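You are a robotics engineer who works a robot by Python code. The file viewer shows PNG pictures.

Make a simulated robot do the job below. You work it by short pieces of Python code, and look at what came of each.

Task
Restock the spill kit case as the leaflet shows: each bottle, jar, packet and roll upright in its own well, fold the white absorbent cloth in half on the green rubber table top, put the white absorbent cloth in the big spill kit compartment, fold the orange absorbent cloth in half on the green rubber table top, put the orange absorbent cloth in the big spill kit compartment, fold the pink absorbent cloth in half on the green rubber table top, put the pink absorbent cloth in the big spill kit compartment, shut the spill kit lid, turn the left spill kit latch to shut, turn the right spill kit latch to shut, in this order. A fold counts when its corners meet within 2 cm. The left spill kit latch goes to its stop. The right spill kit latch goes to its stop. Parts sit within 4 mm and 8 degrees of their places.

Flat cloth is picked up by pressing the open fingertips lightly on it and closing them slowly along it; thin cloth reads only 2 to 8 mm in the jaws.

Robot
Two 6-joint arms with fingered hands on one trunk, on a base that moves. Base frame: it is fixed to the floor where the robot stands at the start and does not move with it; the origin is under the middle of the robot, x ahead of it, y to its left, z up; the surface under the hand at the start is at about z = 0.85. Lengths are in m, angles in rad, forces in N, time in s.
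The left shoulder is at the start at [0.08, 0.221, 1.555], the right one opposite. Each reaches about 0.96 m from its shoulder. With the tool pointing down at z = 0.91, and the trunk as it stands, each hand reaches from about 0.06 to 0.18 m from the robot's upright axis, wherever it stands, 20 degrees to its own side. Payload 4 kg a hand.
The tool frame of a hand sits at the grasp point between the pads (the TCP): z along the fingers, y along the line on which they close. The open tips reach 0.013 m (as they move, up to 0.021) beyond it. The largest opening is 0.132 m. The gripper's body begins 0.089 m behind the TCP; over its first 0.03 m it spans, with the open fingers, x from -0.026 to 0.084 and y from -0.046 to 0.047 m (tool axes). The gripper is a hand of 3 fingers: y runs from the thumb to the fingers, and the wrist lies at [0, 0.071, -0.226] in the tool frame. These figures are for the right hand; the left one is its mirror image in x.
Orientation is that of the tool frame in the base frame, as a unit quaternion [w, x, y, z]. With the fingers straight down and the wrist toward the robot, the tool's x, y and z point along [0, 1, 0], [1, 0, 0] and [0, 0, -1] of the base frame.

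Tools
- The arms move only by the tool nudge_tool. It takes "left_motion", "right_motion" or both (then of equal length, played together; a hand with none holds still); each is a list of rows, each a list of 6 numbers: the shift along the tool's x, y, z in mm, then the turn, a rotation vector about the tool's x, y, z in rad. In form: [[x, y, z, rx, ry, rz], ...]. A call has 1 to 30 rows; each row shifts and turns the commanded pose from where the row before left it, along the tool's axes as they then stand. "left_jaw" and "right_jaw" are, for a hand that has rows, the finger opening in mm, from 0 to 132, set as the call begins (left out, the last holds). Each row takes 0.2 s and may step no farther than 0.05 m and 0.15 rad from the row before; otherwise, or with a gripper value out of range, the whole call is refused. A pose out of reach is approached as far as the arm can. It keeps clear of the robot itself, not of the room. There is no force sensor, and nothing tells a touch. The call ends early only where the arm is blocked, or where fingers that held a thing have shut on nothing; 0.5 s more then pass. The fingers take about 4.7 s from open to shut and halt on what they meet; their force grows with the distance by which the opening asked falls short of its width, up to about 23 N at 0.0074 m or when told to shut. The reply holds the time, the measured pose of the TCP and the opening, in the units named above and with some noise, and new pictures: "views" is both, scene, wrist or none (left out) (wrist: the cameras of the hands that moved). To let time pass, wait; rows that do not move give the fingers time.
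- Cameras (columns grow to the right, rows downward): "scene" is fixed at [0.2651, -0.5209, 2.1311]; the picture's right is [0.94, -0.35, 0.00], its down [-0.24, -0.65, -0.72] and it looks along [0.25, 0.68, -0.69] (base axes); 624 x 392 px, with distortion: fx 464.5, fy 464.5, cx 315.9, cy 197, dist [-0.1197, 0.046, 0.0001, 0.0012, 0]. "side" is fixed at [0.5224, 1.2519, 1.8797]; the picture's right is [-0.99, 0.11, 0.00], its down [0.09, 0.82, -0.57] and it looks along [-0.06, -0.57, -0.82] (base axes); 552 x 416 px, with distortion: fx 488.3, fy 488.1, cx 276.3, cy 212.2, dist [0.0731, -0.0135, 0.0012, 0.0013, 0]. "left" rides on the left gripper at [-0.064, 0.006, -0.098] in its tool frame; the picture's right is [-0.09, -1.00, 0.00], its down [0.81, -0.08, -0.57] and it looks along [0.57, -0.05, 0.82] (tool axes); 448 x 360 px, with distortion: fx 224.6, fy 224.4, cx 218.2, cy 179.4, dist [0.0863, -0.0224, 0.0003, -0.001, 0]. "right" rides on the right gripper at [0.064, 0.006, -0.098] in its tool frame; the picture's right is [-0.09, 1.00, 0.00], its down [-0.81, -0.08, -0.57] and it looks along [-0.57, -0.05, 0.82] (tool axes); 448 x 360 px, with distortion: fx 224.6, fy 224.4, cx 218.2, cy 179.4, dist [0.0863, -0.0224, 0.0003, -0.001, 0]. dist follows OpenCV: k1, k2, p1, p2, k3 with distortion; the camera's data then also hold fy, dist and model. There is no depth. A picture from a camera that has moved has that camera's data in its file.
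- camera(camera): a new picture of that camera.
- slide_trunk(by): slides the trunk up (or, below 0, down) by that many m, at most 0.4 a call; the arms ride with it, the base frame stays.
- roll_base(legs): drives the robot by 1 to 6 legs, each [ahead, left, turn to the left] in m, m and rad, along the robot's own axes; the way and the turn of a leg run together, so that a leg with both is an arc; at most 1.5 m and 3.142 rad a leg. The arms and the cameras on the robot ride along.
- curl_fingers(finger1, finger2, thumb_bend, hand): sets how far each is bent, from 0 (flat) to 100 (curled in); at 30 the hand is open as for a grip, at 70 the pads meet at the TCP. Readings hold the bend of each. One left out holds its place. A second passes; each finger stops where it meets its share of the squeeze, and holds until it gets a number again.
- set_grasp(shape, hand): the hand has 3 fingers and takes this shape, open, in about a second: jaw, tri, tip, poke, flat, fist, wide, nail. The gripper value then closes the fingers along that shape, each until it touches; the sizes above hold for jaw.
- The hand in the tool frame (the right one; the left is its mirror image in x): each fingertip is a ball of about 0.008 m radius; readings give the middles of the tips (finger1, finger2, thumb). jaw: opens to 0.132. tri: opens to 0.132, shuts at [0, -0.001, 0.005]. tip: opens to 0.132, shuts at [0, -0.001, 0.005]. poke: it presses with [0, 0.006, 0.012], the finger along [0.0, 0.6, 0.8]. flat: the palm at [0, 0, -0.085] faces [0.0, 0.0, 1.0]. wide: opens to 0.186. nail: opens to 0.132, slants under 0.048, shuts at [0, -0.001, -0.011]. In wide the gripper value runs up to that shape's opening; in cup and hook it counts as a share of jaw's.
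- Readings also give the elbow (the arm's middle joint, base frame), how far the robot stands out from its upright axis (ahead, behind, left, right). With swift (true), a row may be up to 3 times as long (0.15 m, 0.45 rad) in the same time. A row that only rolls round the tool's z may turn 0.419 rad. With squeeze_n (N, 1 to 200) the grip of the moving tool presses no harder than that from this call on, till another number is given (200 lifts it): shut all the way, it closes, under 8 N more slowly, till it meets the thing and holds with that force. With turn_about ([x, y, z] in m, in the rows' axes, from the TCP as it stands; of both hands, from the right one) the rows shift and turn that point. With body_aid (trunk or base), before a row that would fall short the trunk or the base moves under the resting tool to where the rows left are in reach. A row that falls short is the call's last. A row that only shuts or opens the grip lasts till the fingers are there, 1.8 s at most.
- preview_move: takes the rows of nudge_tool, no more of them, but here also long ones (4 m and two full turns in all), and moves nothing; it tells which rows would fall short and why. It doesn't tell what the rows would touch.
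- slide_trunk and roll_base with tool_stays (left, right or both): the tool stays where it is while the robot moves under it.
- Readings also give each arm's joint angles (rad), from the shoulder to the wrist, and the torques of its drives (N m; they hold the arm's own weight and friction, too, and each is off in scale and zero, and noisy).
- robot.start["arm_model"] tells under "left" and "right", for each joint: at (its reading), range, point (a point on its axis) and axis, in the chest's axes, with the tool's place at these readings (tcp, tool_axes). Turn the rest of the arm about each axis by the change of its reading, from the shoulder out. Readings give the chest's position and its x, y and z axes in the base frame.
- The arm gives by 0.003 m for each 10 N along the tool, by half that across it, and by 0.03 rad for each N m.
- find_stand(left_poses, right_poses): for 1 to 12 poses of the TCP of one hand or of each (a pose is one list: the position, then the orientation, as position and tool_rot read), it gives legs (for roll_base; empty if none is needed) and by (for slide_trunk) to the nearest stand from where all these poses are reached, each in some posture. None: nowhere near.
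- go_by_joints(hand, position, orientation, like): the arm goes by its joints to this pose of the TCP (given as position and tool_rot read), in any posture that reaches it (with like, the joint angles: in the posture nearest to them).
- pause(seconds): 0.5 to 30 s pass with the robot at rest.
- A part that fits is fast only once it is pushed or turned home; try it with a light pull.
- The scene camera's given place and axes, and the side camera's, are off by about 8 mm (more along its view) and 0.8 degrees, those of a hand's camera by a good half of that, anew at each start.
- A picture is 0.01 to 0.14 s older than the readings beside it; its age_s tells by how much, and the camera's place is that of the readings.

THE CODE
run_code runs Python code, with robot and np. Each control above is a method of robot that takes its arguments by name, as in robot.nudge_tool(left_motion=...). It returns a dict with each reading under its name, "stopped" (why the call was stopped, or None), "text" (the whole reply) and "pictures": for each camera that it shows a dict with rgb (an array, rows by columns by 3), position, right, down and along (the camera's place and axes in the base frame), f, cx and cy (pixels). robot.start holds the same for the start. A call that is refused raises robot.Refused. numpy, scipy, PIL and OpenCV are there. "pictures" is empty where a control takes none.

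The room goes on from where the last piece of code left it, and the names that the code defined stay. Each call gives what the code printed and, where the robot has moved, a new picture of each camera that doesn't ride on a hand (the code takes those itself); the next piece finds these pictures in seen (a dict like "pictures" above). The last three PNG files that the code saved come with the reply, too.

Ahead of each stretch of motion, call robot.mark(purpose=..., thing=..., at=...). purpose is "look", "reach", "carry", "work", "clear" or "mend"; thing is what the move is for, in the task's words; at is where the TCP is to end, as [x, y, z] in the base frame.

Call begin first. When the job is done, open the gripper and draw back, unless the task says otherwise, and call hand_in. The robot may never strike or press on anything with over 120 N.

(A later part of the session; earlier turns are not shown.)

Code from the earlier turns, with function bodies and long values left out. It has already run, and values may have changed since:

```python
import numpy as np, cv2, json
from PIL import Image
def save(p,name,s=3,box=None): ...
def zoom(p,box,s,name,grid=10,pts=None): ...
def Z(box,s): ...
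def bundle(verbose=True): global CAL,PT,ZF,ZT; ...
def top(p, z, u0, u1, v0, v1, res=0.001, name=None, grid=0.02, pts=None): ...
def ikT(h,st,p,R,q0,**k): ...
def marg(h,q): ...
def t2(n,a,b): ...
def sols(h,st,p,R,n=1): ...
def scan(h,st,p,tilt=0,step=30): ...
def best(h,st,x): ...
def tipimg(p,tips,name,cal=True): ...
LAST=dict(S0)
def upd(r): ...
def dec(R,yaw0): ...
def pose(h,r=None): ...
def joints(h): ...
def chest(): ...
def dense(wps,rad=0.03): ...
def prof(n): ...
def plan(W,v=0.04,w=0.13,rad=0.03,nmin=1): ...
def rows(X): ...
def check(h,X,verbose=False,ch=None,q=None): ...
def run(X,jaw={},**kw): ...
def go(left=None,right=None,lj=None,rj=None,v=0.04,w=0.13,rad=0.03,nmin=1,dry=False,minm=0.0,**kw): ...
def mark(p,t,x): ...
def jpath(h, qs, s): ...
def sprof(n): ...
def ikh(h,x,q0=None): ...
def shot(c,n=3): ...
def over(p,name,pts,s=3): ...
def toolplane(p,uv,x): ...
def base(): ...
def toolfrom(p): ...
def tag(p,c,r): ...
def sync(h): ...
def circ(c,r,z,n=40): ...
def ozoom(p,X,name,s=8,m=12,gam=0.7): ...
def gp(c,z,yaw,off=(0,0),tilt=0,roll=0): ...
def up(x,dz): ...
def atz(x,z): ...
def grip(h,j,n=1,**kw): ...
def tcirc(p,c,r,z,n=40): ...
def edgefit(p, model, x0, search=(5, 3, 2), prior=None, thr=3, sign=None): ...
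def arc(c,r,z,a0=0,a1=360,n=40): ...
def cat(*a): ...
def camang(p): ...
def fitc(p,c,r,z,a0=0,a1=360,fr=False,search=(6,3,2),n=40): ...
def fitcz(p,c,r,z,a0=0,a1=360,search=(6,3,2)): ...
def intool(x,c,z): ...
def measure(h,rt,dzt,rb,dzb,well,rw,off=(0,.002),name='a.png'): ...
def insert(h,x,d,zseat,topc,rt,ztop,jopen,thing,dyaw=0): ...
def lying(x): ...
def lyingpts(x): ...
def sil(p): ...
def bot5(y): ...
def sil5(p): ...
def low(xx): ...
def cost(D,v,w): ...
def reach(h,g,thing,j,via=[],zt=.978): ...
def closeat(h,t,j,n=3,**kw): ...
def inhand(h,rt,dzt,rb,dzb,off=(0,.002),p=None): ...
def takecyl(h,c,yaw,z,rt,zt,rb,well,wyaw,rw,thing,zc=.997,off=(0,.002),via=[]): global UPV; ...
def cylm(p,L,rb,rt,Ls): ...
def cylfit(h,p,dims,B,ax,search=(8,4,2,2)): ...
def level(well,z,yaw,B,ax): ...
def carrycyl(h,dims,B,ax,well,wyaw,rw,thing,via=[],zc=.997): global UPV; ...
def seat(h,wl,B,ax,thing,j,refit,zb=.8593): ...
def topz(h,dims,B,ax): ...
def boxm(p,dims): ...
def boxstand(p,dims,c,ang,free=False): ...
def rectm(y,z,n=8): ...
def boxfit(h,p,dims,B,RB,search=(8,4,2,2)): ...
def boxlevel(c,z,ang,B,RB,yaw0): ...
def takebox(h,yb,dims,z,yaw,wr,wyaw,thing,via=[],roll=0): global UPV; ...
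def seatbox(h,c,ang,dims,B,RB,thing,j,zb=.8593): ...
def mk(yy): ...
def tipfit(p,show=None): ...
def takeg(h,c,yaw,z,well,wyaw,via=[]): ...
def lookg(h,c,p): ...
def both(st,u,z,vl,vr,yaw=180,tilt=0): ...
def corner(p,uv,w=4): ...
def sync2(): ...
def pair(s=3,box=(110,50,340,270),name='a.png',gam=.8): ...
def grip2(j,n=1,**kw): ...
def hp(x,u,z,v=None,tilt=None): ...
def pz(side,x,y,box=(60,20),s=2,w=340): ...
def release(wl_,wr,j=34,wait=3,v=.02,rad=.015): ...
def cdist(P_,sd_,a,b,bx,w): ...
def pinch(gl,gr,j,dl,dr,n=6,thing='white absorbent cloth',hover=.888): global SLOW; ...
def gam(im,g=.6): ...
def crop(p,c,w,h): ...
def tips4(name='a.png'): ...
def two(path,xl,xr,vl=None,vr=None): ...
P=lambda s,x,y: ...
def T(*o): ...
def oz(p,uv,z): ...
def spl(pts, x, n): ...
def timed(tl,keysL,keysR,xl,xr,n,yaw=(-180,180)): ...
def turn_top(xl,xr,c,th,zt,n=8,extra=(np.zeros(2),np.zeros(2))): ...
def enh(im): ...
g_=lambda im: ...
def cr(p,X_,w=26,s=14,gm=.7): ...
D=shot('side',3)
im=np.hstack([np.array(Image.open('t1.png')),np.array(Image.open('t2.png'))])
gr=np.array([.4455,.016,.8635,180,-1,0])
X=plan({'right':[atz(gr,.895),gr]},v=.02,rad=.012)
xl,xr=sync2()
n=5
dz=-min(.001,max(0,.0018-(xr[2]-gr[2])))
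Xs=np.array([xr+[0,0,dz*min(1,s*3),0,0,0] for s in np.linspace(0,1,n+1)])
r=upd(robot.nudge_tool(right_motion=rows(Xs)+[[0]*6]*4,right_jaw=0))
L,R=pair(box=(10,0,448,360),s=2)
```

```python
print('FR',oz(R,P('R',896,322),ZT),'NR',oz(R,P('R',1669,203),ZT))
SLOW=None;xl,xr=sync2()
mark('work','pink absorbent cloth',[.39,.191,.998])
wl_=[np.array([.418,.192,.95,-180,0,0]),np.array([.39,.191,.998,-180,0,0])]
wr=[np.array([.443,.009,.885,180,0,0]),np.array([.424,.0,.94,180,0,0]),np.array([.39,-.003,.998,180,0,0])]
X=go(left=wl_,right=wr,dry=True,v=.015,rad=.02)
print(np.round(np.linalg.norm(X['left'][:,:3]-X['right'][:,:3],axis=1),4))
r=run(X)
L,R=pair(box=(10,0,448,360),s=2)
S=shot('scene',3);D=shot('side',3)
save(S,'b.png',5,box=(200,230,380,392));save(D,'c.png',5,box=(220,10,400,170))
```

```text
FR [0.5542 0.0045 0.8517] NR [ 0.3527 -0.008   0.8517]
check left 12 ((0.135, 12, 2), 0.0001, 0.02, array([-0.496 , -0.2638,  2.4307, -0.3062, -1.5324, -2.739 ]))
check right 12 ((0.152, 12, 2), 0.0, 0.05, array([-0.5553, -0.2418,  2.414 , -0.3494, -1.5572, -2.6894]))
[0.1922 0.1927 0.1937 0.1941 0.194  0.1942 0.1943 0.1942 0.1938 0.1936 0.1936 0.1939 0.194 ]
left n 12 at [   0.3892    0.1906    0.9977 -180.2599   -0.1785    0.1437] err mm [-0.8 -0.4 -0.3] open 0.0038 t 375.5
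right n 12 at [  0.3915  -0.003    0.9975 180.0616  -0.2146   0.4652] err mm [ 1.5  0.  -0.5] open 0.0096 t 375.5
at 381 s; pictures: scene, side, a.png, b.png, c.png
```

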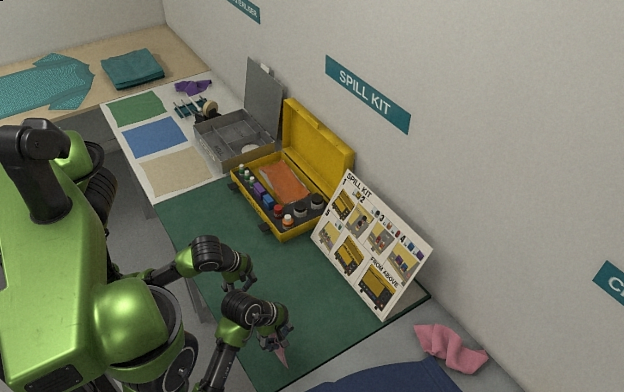

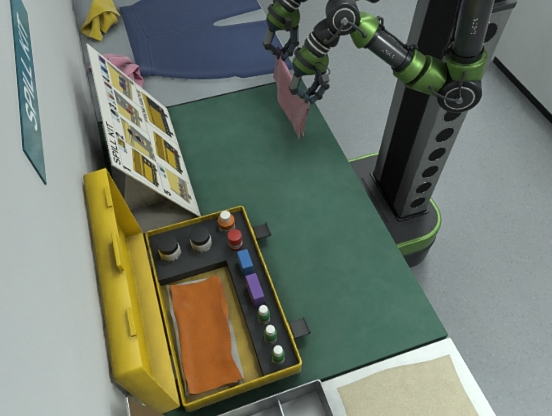

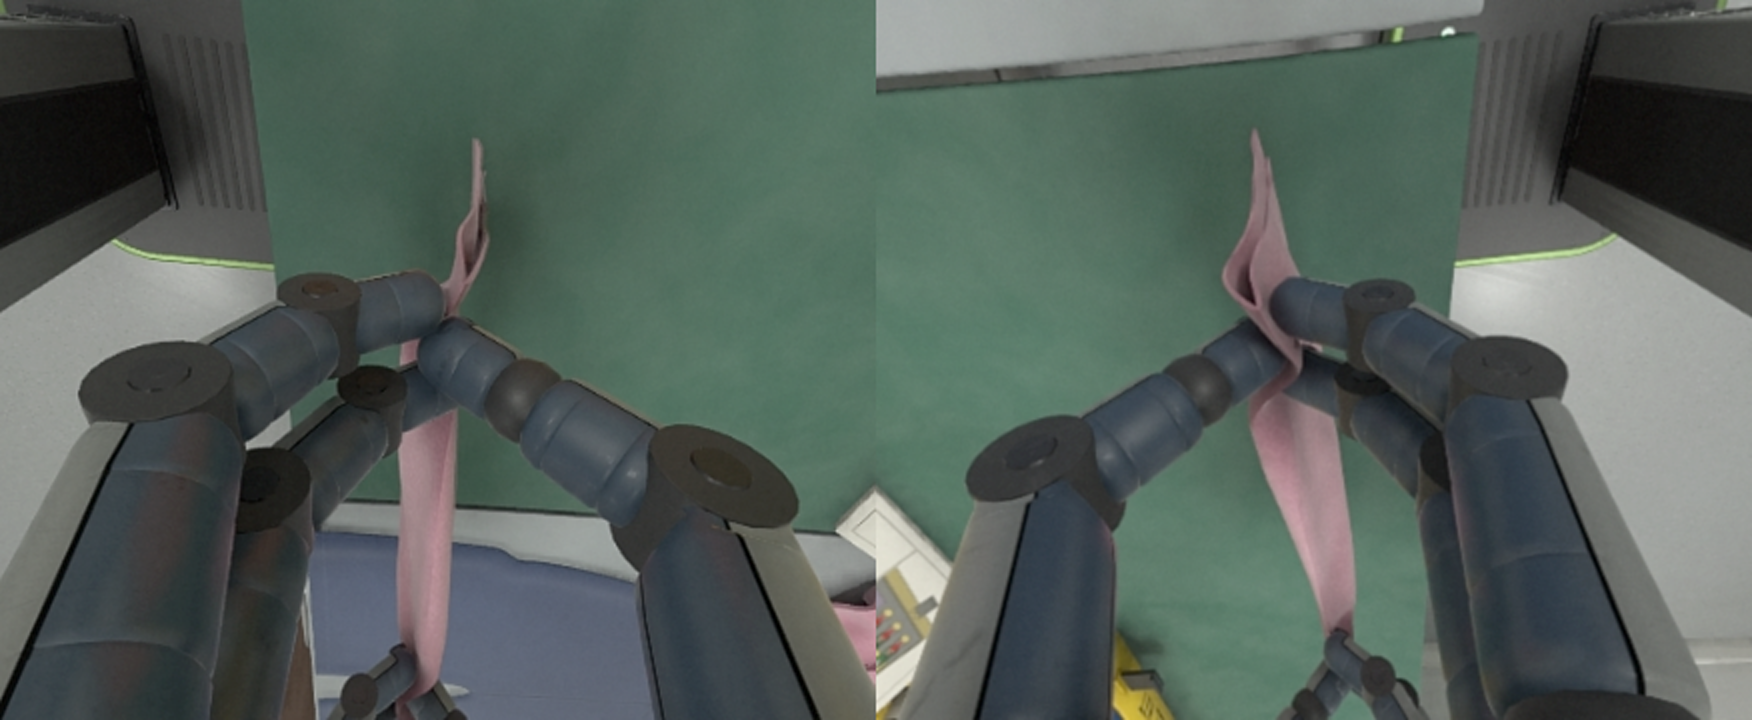

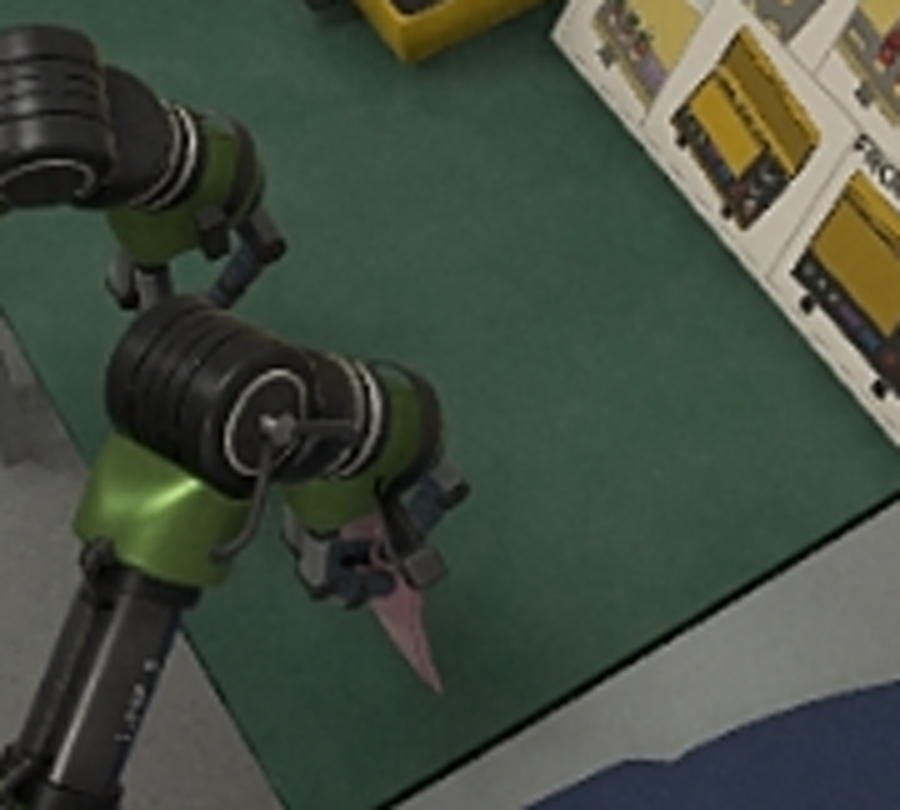

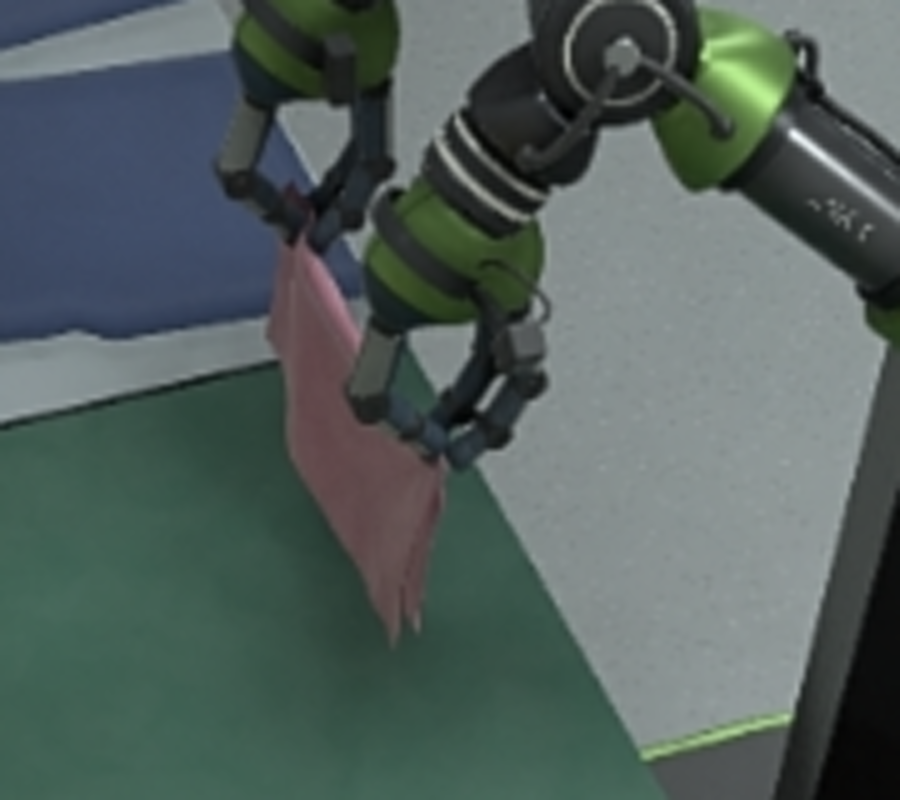

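```python
zd=Z((220,10),5);zs=Z((200,230),5)
print('L far',T((L,P('L',486,171)),(D,zd(394,650))))
print('L near',T((L,P('L',477,139)),(D,zd(417,635))))
print('R far',T((R,P('R',1255,128)),(S,zs(440,694))))
print('R near',T((R,P('R',1269,157)),(S,zs(440,694))))
print('R far',T((R,P('R',1255,128)),(D,zd(275,358))))
print('R near',T((R,P('R',1269,157)),(D,zd(272,345))))
zoom(S,(265,325,305,375),18,'a.png');zoom(D,(262,55,312,145),11,'b.png')
print(sync2())
```

```text
L far (array([0.4145, 0.2055, 0.862 ]), [1.6, 1.6])
L near (array([0.4061, 0.2211, 0.8857]), [0.2, 0.2])
R far (array([ 0.4051, -0.0404,  0.8957]), [0.7, 0.7])
R near (array([ 0.4082, -0.025 ,  0.8634]), [3.3, 3.3])
R far (array([ 0.4053, -0.0368,  0.8758]), [3.1, 3.1])
R near (array([ 0.4042, -0.0295,  0.8908]), [2.0, 2.0])
(array([   0.3892,    0.1912,    0.9975, -180.1643,   -0.2122,    0.0252]), array([  0.3903,  -0.0019,   0.9979, 180.1904,  -0.2009,   0.2334]))
at 385 s; pictures: a.png, b.png
```

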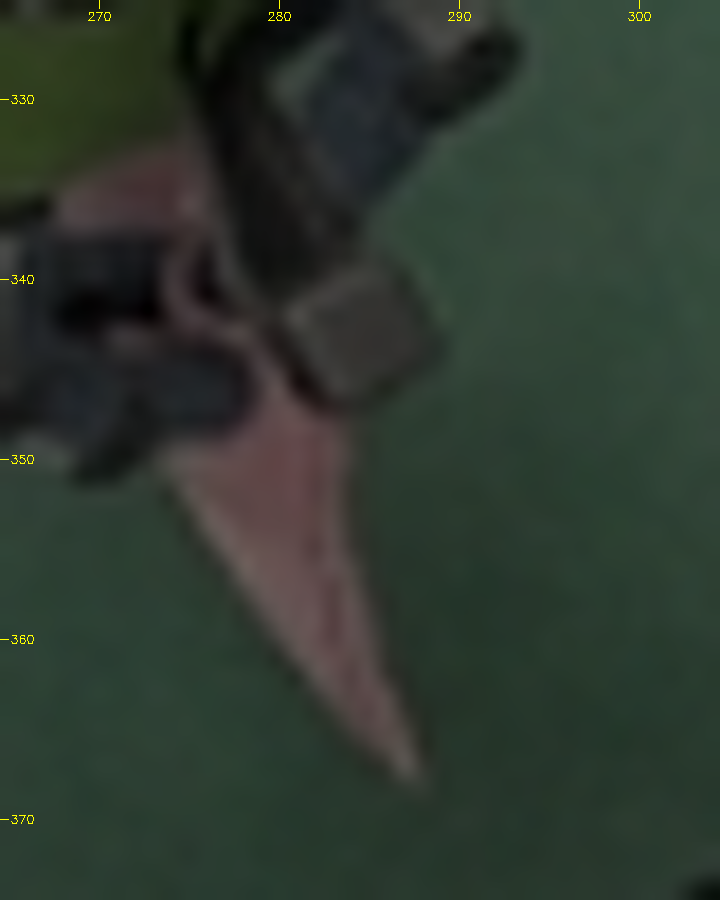

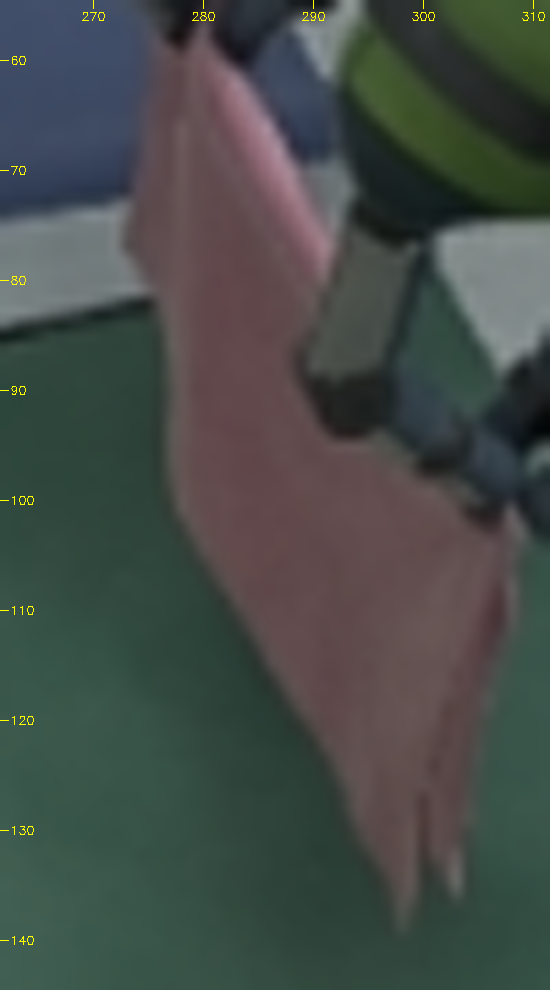

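```python
xl,xr=sync2();SLOW=None
kL=[(.396,.191,.986,0),(.425,.191,.951,2),(.525,.190,.889,8),(.543,.190,.872,10)]
kR=[(.393,-.002,.968,0),(.419,-.002,.931,2),(.503,-.002,.884,8),(.518,-.002,.873,10)]
X=timed([.14,.40,.89,1],kL,kR,xl,xr,14)
print(np.round(np.c_[X['left'][:,[0,2]],X['right'][:,[0,2]],np.linalg.norm(X['left'][:,:3]-X['right'][:,:3],axis=1)],4))
for h in X: print(check(h,X[h]))
mark('work','pink absorbent cloth',X['left'][-1])
r=run(X)
L,R=pair(box=(10,0,448,360),s=2)
S=shot('scene',3);D=shot('side',3)
top(S,ZT,0.32,0.62,-0.08,0.28,0.0006,'t1.png');top(D,ZT,0.32,0.62,-0.08,0.28,0.0006,'t2.png')
save(np.hstack([np.array(Image.open('t1.png')),np.array(Image.open('t2.png'))]),'b.png',1)
```

```text
[[0.3892 0.9975 0.3903 0.9979 0.1931]
 [0.3903 0.9953 0.3905 0.9902 0.1931]
 [0.3934 0.9899 0.3918 0.9759 0.1935]
 [0.399  0.9816 0.3949 0.9612 0.1941]
 [0.4072 0.9706 0.4021 0.9487 0.1943]
 [0.4174 0.9587 0.412  0.9378 0.1942]
 [0.4289 0.9476 0.4224 0.928  0.1941]
 [0.4434 0.9373 0.4348 0.9193 0.1939]
 [0.4604 0.9273 0.4492 0.9114 0.1937]
 [0.4789 0.9174 0.4646 0.9039 0.1934]
 [0.4974 0.9072 0.48   0.8966 0.1933]
 [0.5148 0.8965 0.4945 0.8892 0.1932]
 [0.5298 0.8849 0.507  0.8812 0.1934]
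 [0.5391 0.8759 0.5148 0.8755 0.1935]
 [0.543  0.872  0.518  0.873  0.1936]]
((0.142, 1, 2), 0.0001, 0.06, array([-0.3431, -0.0858,  1.836 , -0.3197, -0.9326, -2.7226]))
((0.172, 1, 2), 0.0, 0.05, array([-0.4126, -0.1348,  1.8885, -0.3887, -0.9643, -2.6357]))
left n 14 at [   0.5443    0.1899    0.8739 -180.1159   10.1738    0.216 ] err mm [ 1.3 -0.1  1.9] open 0.0035 t 392.3
right n 14 at [  0.5199  -0.0035   0.8732 179.876   10.1024   0.1256] err mm [ 1.9 -1.5  0.2] open 0.0074 t 392.3
at 392 s; pictures: scene, side, t1.png, t2.png, b.png
```

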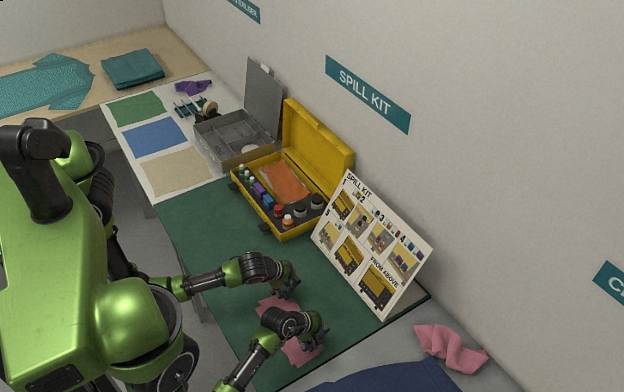

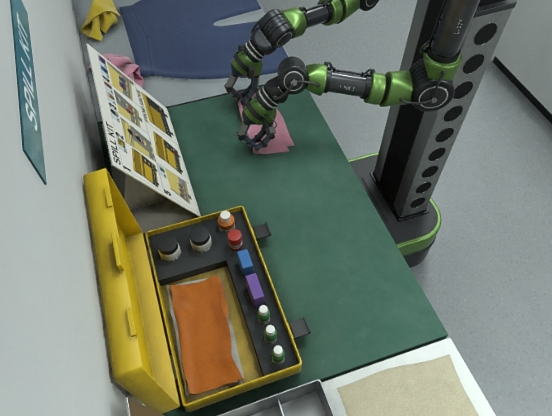

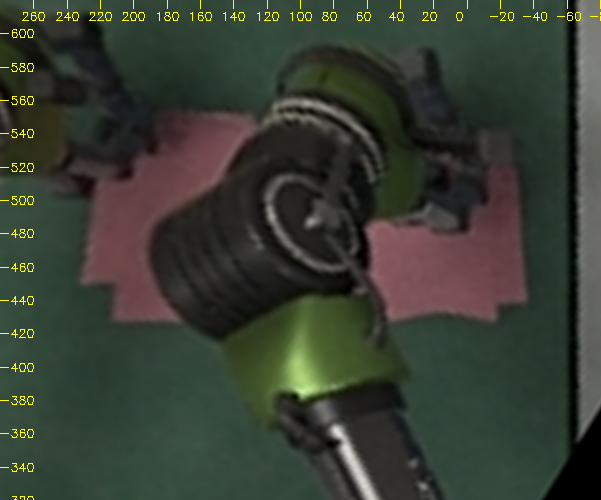

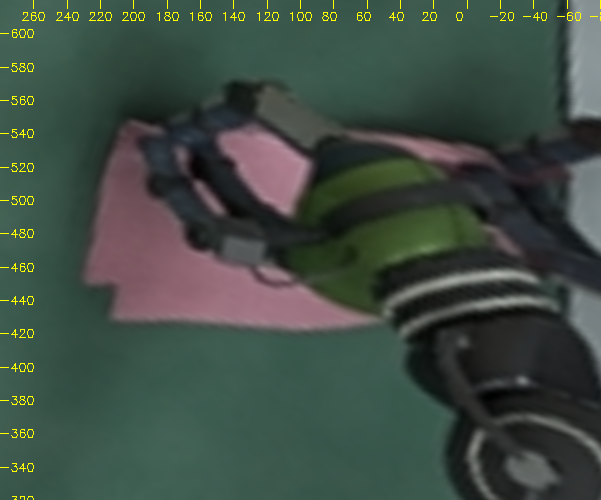

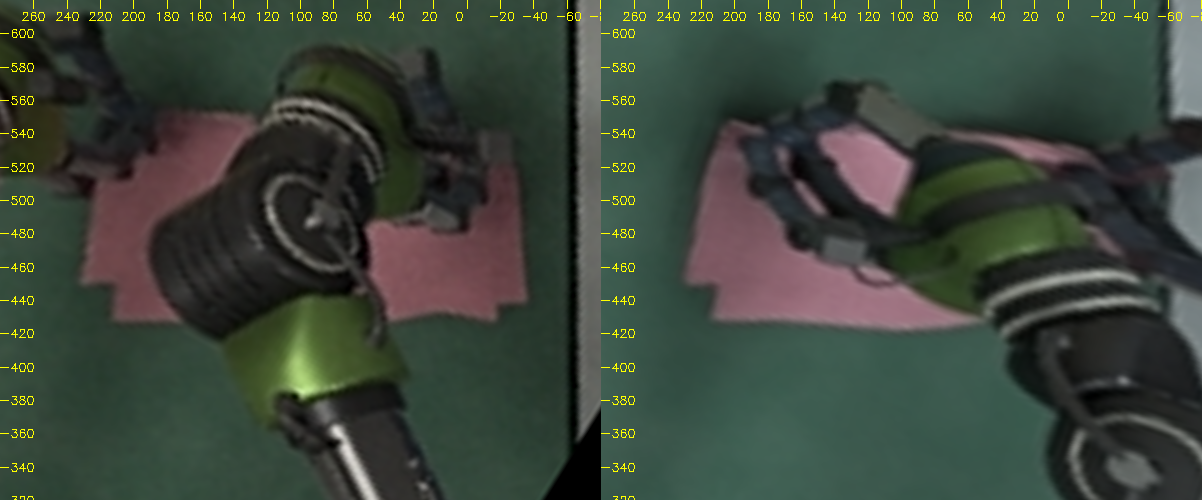

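```python
L,R=pair(box=(10,0,448,360),s=2)
top(L,ZT+.002,0.38,0.60,0.10,0.28,0.0003,'t1.png');top(R,ZT+.002,0.38,0.60,-0.08,0.10,0.0003,'t2.png')
save(np.hstack([np.array(Image.open('t1.png')),np.array(Image.open('t2.png'))]),'b.png',1)
L,R=pair(box=(10,0,448,360),s=2)
print(LAST['left_fingertips'],LAST['right_fingertips'])
```

```text
[[-0.0117, 0.0071, 0.002], [0.0119, -0.0025, 0.0038], [0.0, -0.0046, -0.0001]] [[0.0121, 0.0003, 0.0013], [-0.0115, -0.0013, 0.0033], [0.0008, -0.0129, 0.0007]]
at 392 s; pictures: t2.png, b.png, a.png
```

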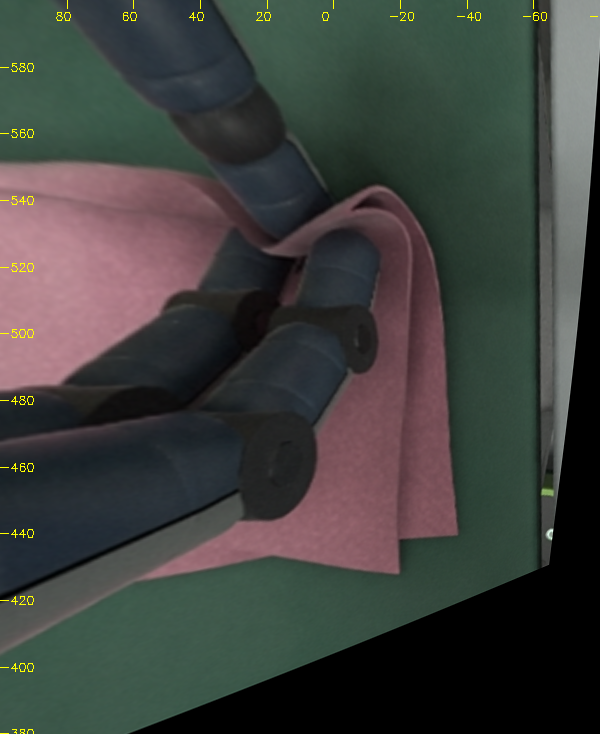

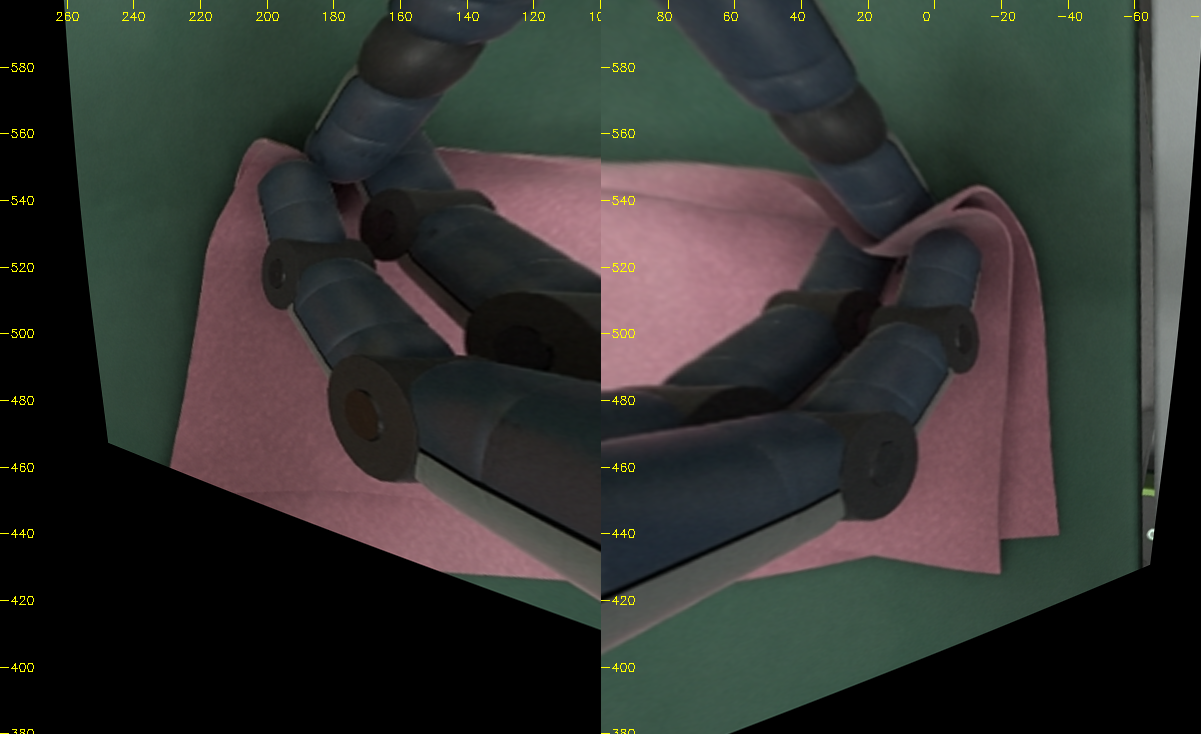

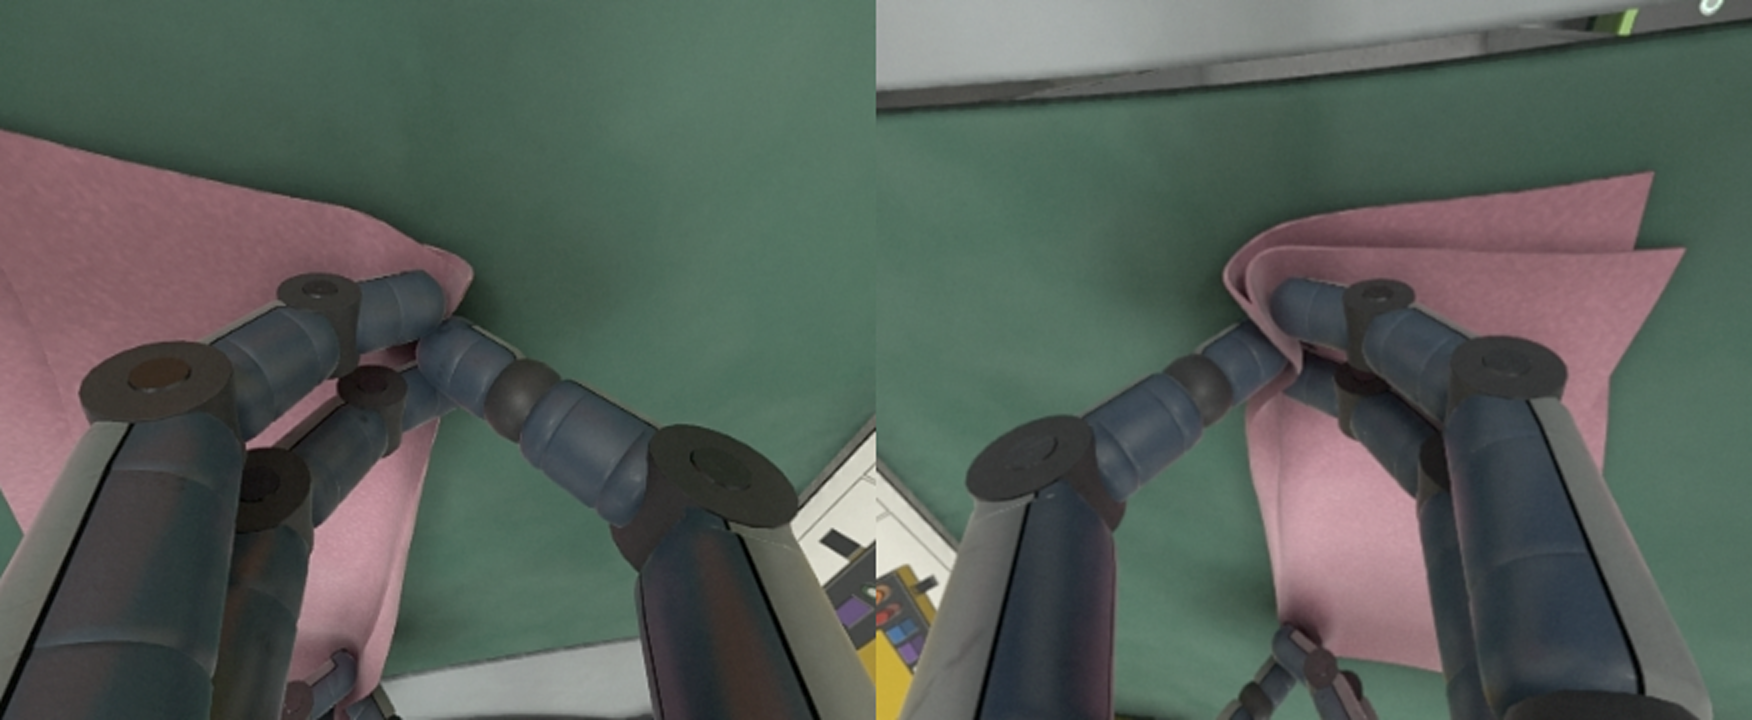

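```python
xl,xr=sync2();SLOW=None
hl=np.array([.496,.198,.897,-180,10,0]);hr=np.array([.480,.008,.897,180,10,0])
mark('work','pink absorbent cloth',hl)
wl_=[hp(xl,xl[0]+.005,.886),hp(xl,xl[0]+.004,.903),hp(hl,.51,.903),hl]
wr=[hp(xr,xr[0]+.006,.886),hp(xr,xr[0]+.006,.906),hp(hr,.495,.905),hr]
r=release(wl_,wr,j=22,wait=2,v=.014,rad=.01)
L,R=pair(box=(10,0,448,360),s=2)
top(L,ZT+.002,0.38,0.60,0.10,0.28,0.0003,'t1.png');top(R,ZT+.002,0.38,0.60,-0.08,0.10,0.0003,'t2.png')
save(np.hstack([np.array(Image.open('t1.png')),np.array(Image.open('t2.png'))]),'b.png',1)
S=shot('scene',3);D=shot('side',3)
top(S,ZT,0.32,0.62,-0.08,0.28,0.0006,'t1.png');top(D,ZT,0.32,0.62,-0.08,0.28,0.0006,'t2.png')
save(np.hstack([np.array(Image.open('t1.png')),np.array(Image.open('t2.png'))]),'c.png',1)
im=Image.open('b.png').copy();im.save('b.png')
L,R=pair(box=(10,0,448,360),s=2)
```

```text
left n 10 at [   0.4961    0.1971    0.8963 -180.0254   10.18      0.2242] err mm [ 0.1 -0.9 -0.7] open 0.0224 t 395.4
right n 10 at [  0.4812   0.0077   0.897  179.8115  10.1819   0.2097] err mm [ 1.2 -0.3  0. ] open 0.0214 t 395.4
at 395 s; pictures: scene, side, c.png, b.png, a.png
```

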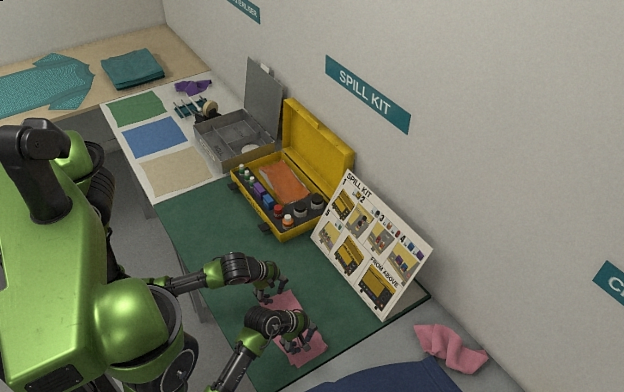

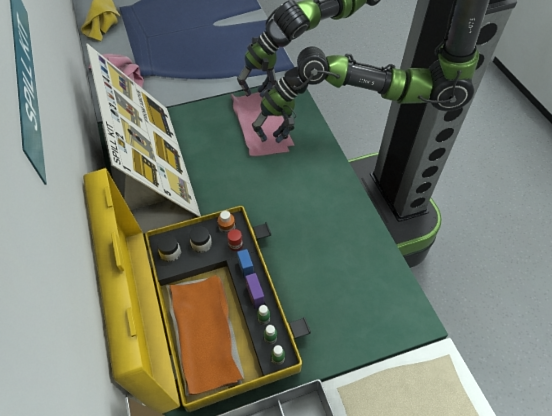

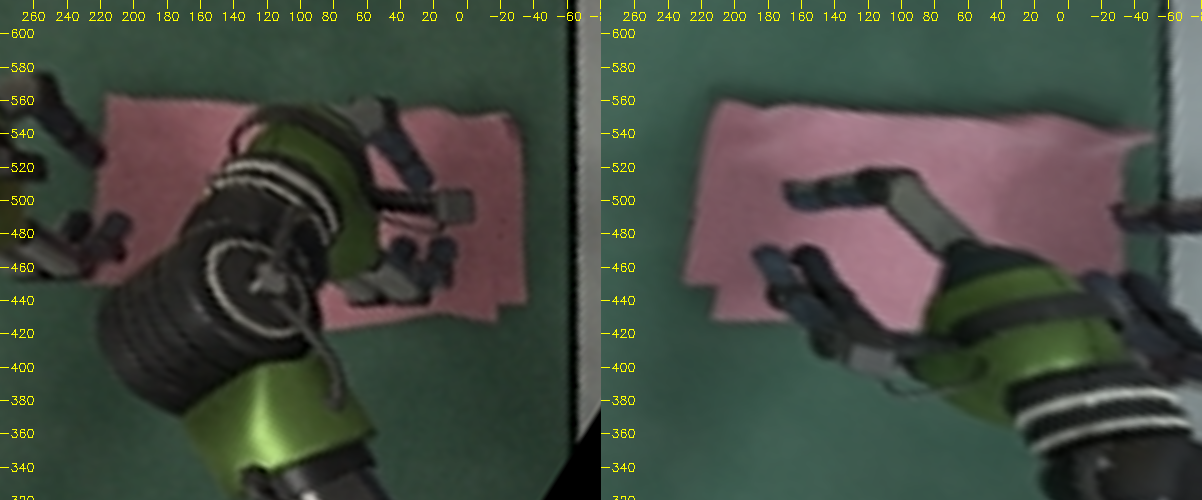

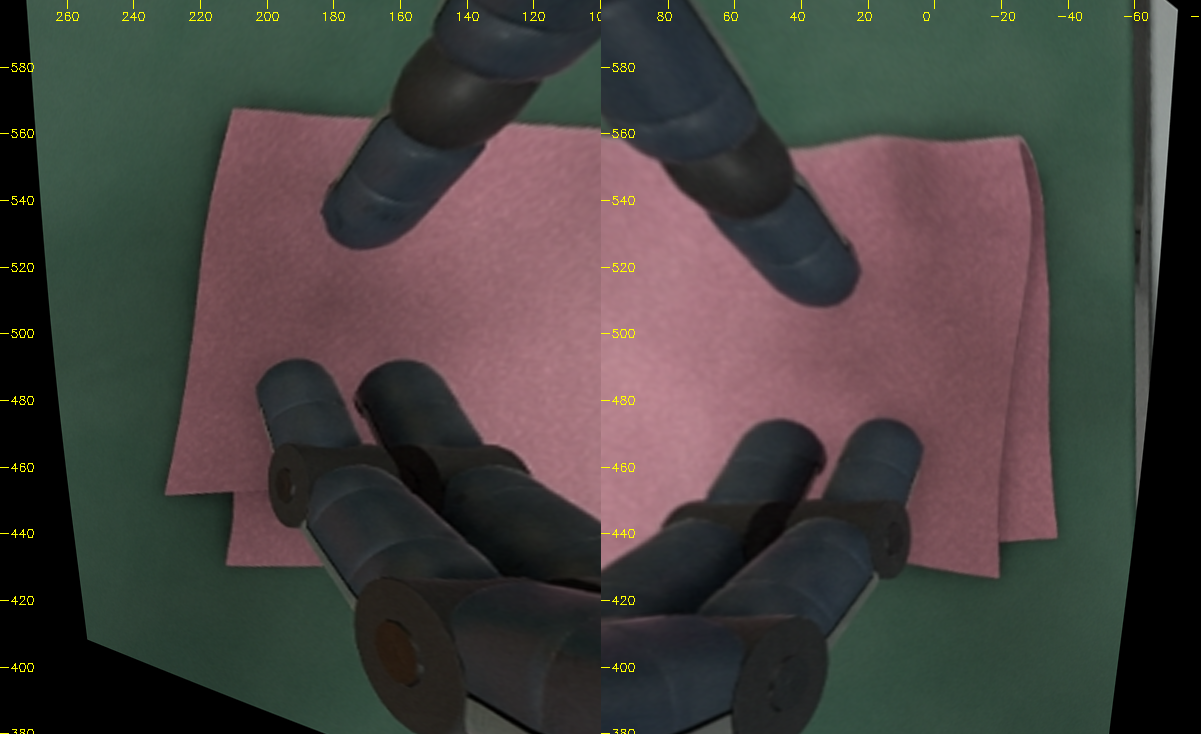

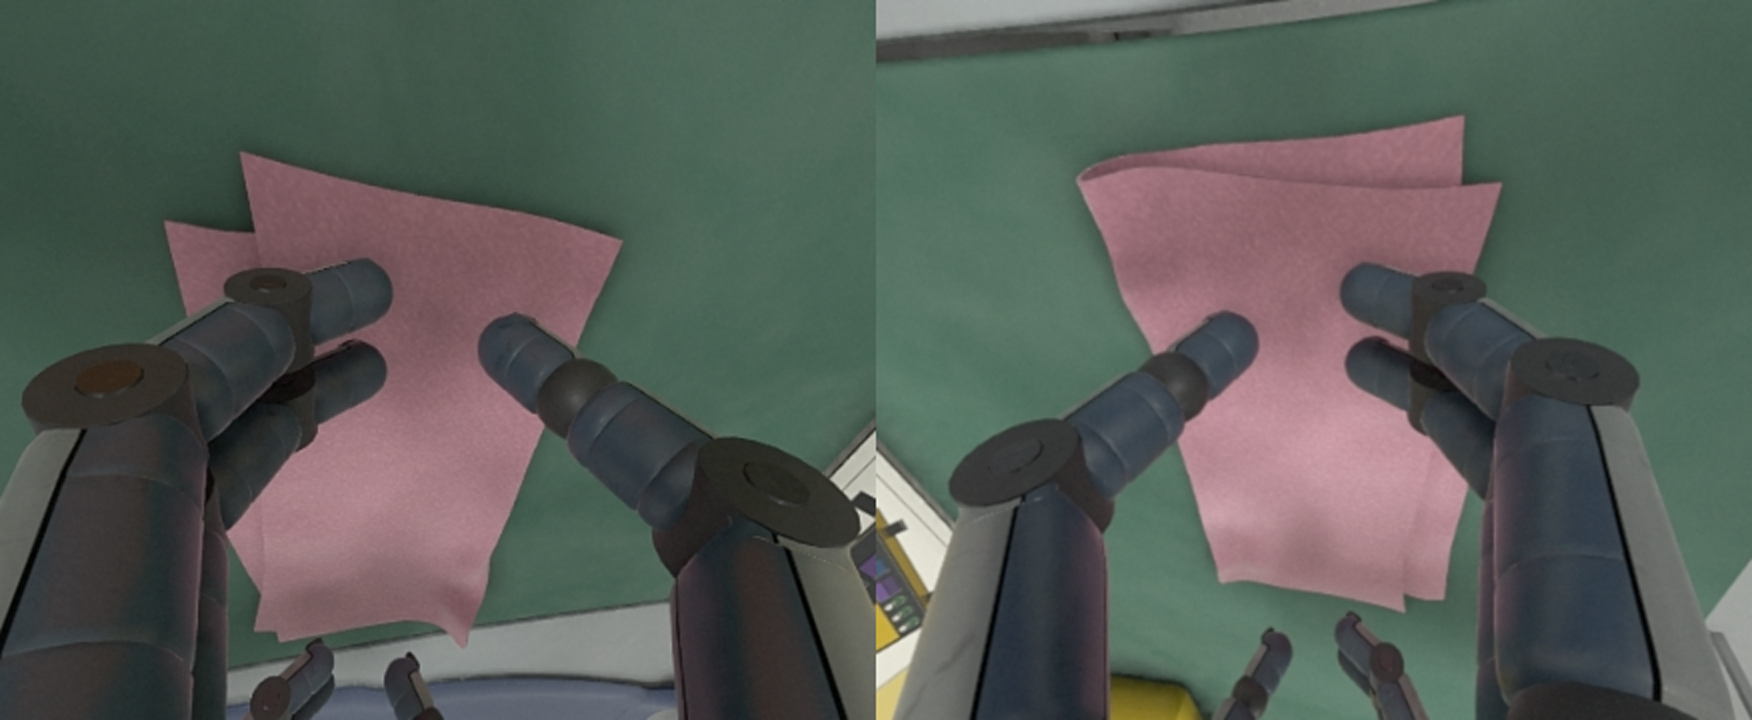

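```python
LT=T((L,P('L',240,152)),(R,P('R',1405,611)));LB=T((L,P('L',164,220)),(R,P('R',1443,600)))
RT_=T((R,P('R',1502,183)),(L,P('L',279,641)));RB=T((R,P('R',1464,115)),(L,P('L',255,630)))
print(LT,LB,RT_,RB,sep='\n')
print('noses',T((L,P('L',623,241)),(R,P('R',1219,581))),T((R,P('R',1077,181)),(L,P('L',463,647))))
a=np.array([oz(L,P('L',240,152),.856)[:2],oz(R,P('R',1502,183),.855)[:2]]);b=np.array([oz(L,P('L',164,220),.852)[:2],oz(R,P('R',1464,115),.852)[:2]])
print(a,b)
da,db=a[0]-a[1],b[0]-b[1];th=np.degrees(np.arctan2(db[1],db[0])-np.arctan2(da[1],da[0]))
t=np.radians(th);Rm=np.array([[np.cos(t),-np.sin(t)],[np.sin(t),np.cos(t)]])
c=np.linalg.solve(np.eye(2)-Rm,b.mean(0)-Rm@a.mean(0));print(th,c)
xl,xr=sync2()
X=turn_top(xl,xr,c,th,0.8678)
print(np.round(X['left'],4));print(np.round(X['right'],4))
```

```text
(array([0.4498, 0.2303, 0.8522]), [1.6, 1.6])
(array([0.4286, 0.2118, 0.852 ]), [1.3, 1.3])
(array([ 0.4349, -0.0211,  0.8586]), [7.2, 7.2])
(array([ 0.4322, -0.0346,  0.8429]), [5.5, 5.5])
noses (array([0.5624, 0.2124, 0.8591]), [1.0, 1.0]) (array([ 0.5451, -0.0297,  0.8719]), [0.2, 0.2])
[[ 0.452   0.2311]
 [ 0.427  -0.0195]] [[ 0.43    0.2119]
 [ 0.4386 -0.0366]]
7.67909156892701 [0.5721 0.058 ]
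[[   0.4964    0.1975    0.8963 -180.0352   10.2162    0.0671]
 [   0.4964    0.1975    0.8893 -180.0352   10.2162    0.0671]
 [   0.4964    0.1975    0.8768 -180.0352   10.2162    0.0671]
 [   0.4964    0.1975    0.8708 -180.0352   10.2162    0.0671]
 [   0.4964    0.1975    0.8683 -180.0352   10.2162    0.0671]
 [   0.4964    0.1975    0.8678 -180.0352   10.2162    0.0671]
 [   0.4952    0.1968    0.8678 -179.5398   10.2162    0.0671]
 [   0.4928    0.1955    0.8678 -178.549    10.2162    0.0671]
 [   0.4898    0.1937    0.8678 -177.3104   10.2162    0.0671]
 [   0.4869    0.1919    0.8678 -176.0718   10.2162    0.0671]
 [   0.484     0.19      0.8678 -174.8333   10.2162    0.0671]
 [   0.4812    0.1881    0.8678 -173.5947   10.2162    0.0671]
 [   0.4792    0.1867    0.8678 -172.7277   10.2162    0.0671]
 [   0.4784    0.1861    0.8678 -172.3561   10.2162    0.0671]]
[[  0.4799   0.0083   0.8972 179.9041  10.1572   0.0028]
 [  0.4799   0.0083   0.8902 179.9041  10.1572   0.0028]
 [  0.4799   0.0083   0.8768 179.9041  10.1572   0.0028]
 [  0.4799   0.0083   0.8708 179.9041  10.1572   0.0028]
 [  0.4799   0.0083   0.8683 179.9041  10.1572   0.0028]
 [  0.4799   0.0083   0.8678 179.9041  10.1572   0.0028]
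 [  0.4804   0.0075   0.8678 180.3995  10.1572   0.0028]
 [  0.4813   0.006    0.8678 181.3904  10.1572   0.0028]
 [  0.4824   0.004    0.8678 182.6289  10.1572   0.0028]
 [  0.4836   0.0021   0.8678 183.8675  10.1572   0.0028]
 [  0.4848   0.0002   0.8678 185.1061  10.1572   0.0028]
 [  0.4861  -0.0017   0.8678 186.3446  10.1572   0.0028]
 [  0.487   -0.003    0.8678 187.2116  10.1572   0.0028]
 [  0.4874  -0.0035   0.8678 187.5832  10.1572   0.0028]]
at 395 s; pictures: none, as the robot has not moved
```

```python
e=np.array([-.006,0])
X=turn_top(xl,xr,c,th,0.8678,extra=(e,e))
for h in X: print(check(h,X[h]))
mark('work','pink absorbent cloth',X['left'][-1])
r=run(X)
def views():
    global L,R,S,D
    L,R=pair(box=(10,0,448,360),s=2,name='t3.png')
    top(L,ZT+.002,0.38,0.60,0.10,0.28,0.0003,'t1.png');top(R,ZT+.002,0.38,0.60,-0.08,0.10,0.0003,'t2.png')
    b=np.hstack([np.array(Image.open('t1.png')),np.array(Image.open('t2.png'))])
    S=shot('scene',3);D=shot('side',3)
    top(S,ZT,0.32,0.62,-0.08,0.28,0.0006,'t1.png');top(D,ZT,0.32,0.62,-0.08,0.28,0.0006,'t2.png')
    c_=np.hstack([np.array(Image.open('t1.png')),np.array(Image.open('t2.png'))])
    save(c_,'c.png',1);save(b,'b.png',1);save(np.array(Image.open('t3.png')),'a.png',1)
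views()
```

```text
((0.295, 1, 5), 0.0001, 0.04, array([-0.483 , -0.2406,  1.9673, -0.5406, -1.0211, -2.4133]))
((0.225, 13, 5), 0.0001, 0.04, array([-0.4132, -0.2422,  1.97  , -0.2826, -0.8945, -2.777 ]))
left n 13 at [   0.4718    0.1857    0.8691 -172.2976   10.0347    0.1477] err mm [-0.6 -0.5  1.3] open 0.0227 t 398.6
right n 13 at [  0.4822  -0.0043   0.8689 187.3565   9.9327   0.1832] err mm [ 0.8 -0.7  1.1] open 0.0218 t 398.6
at 399 s; pictures: scene, side, c.png, b.png, a.png
```

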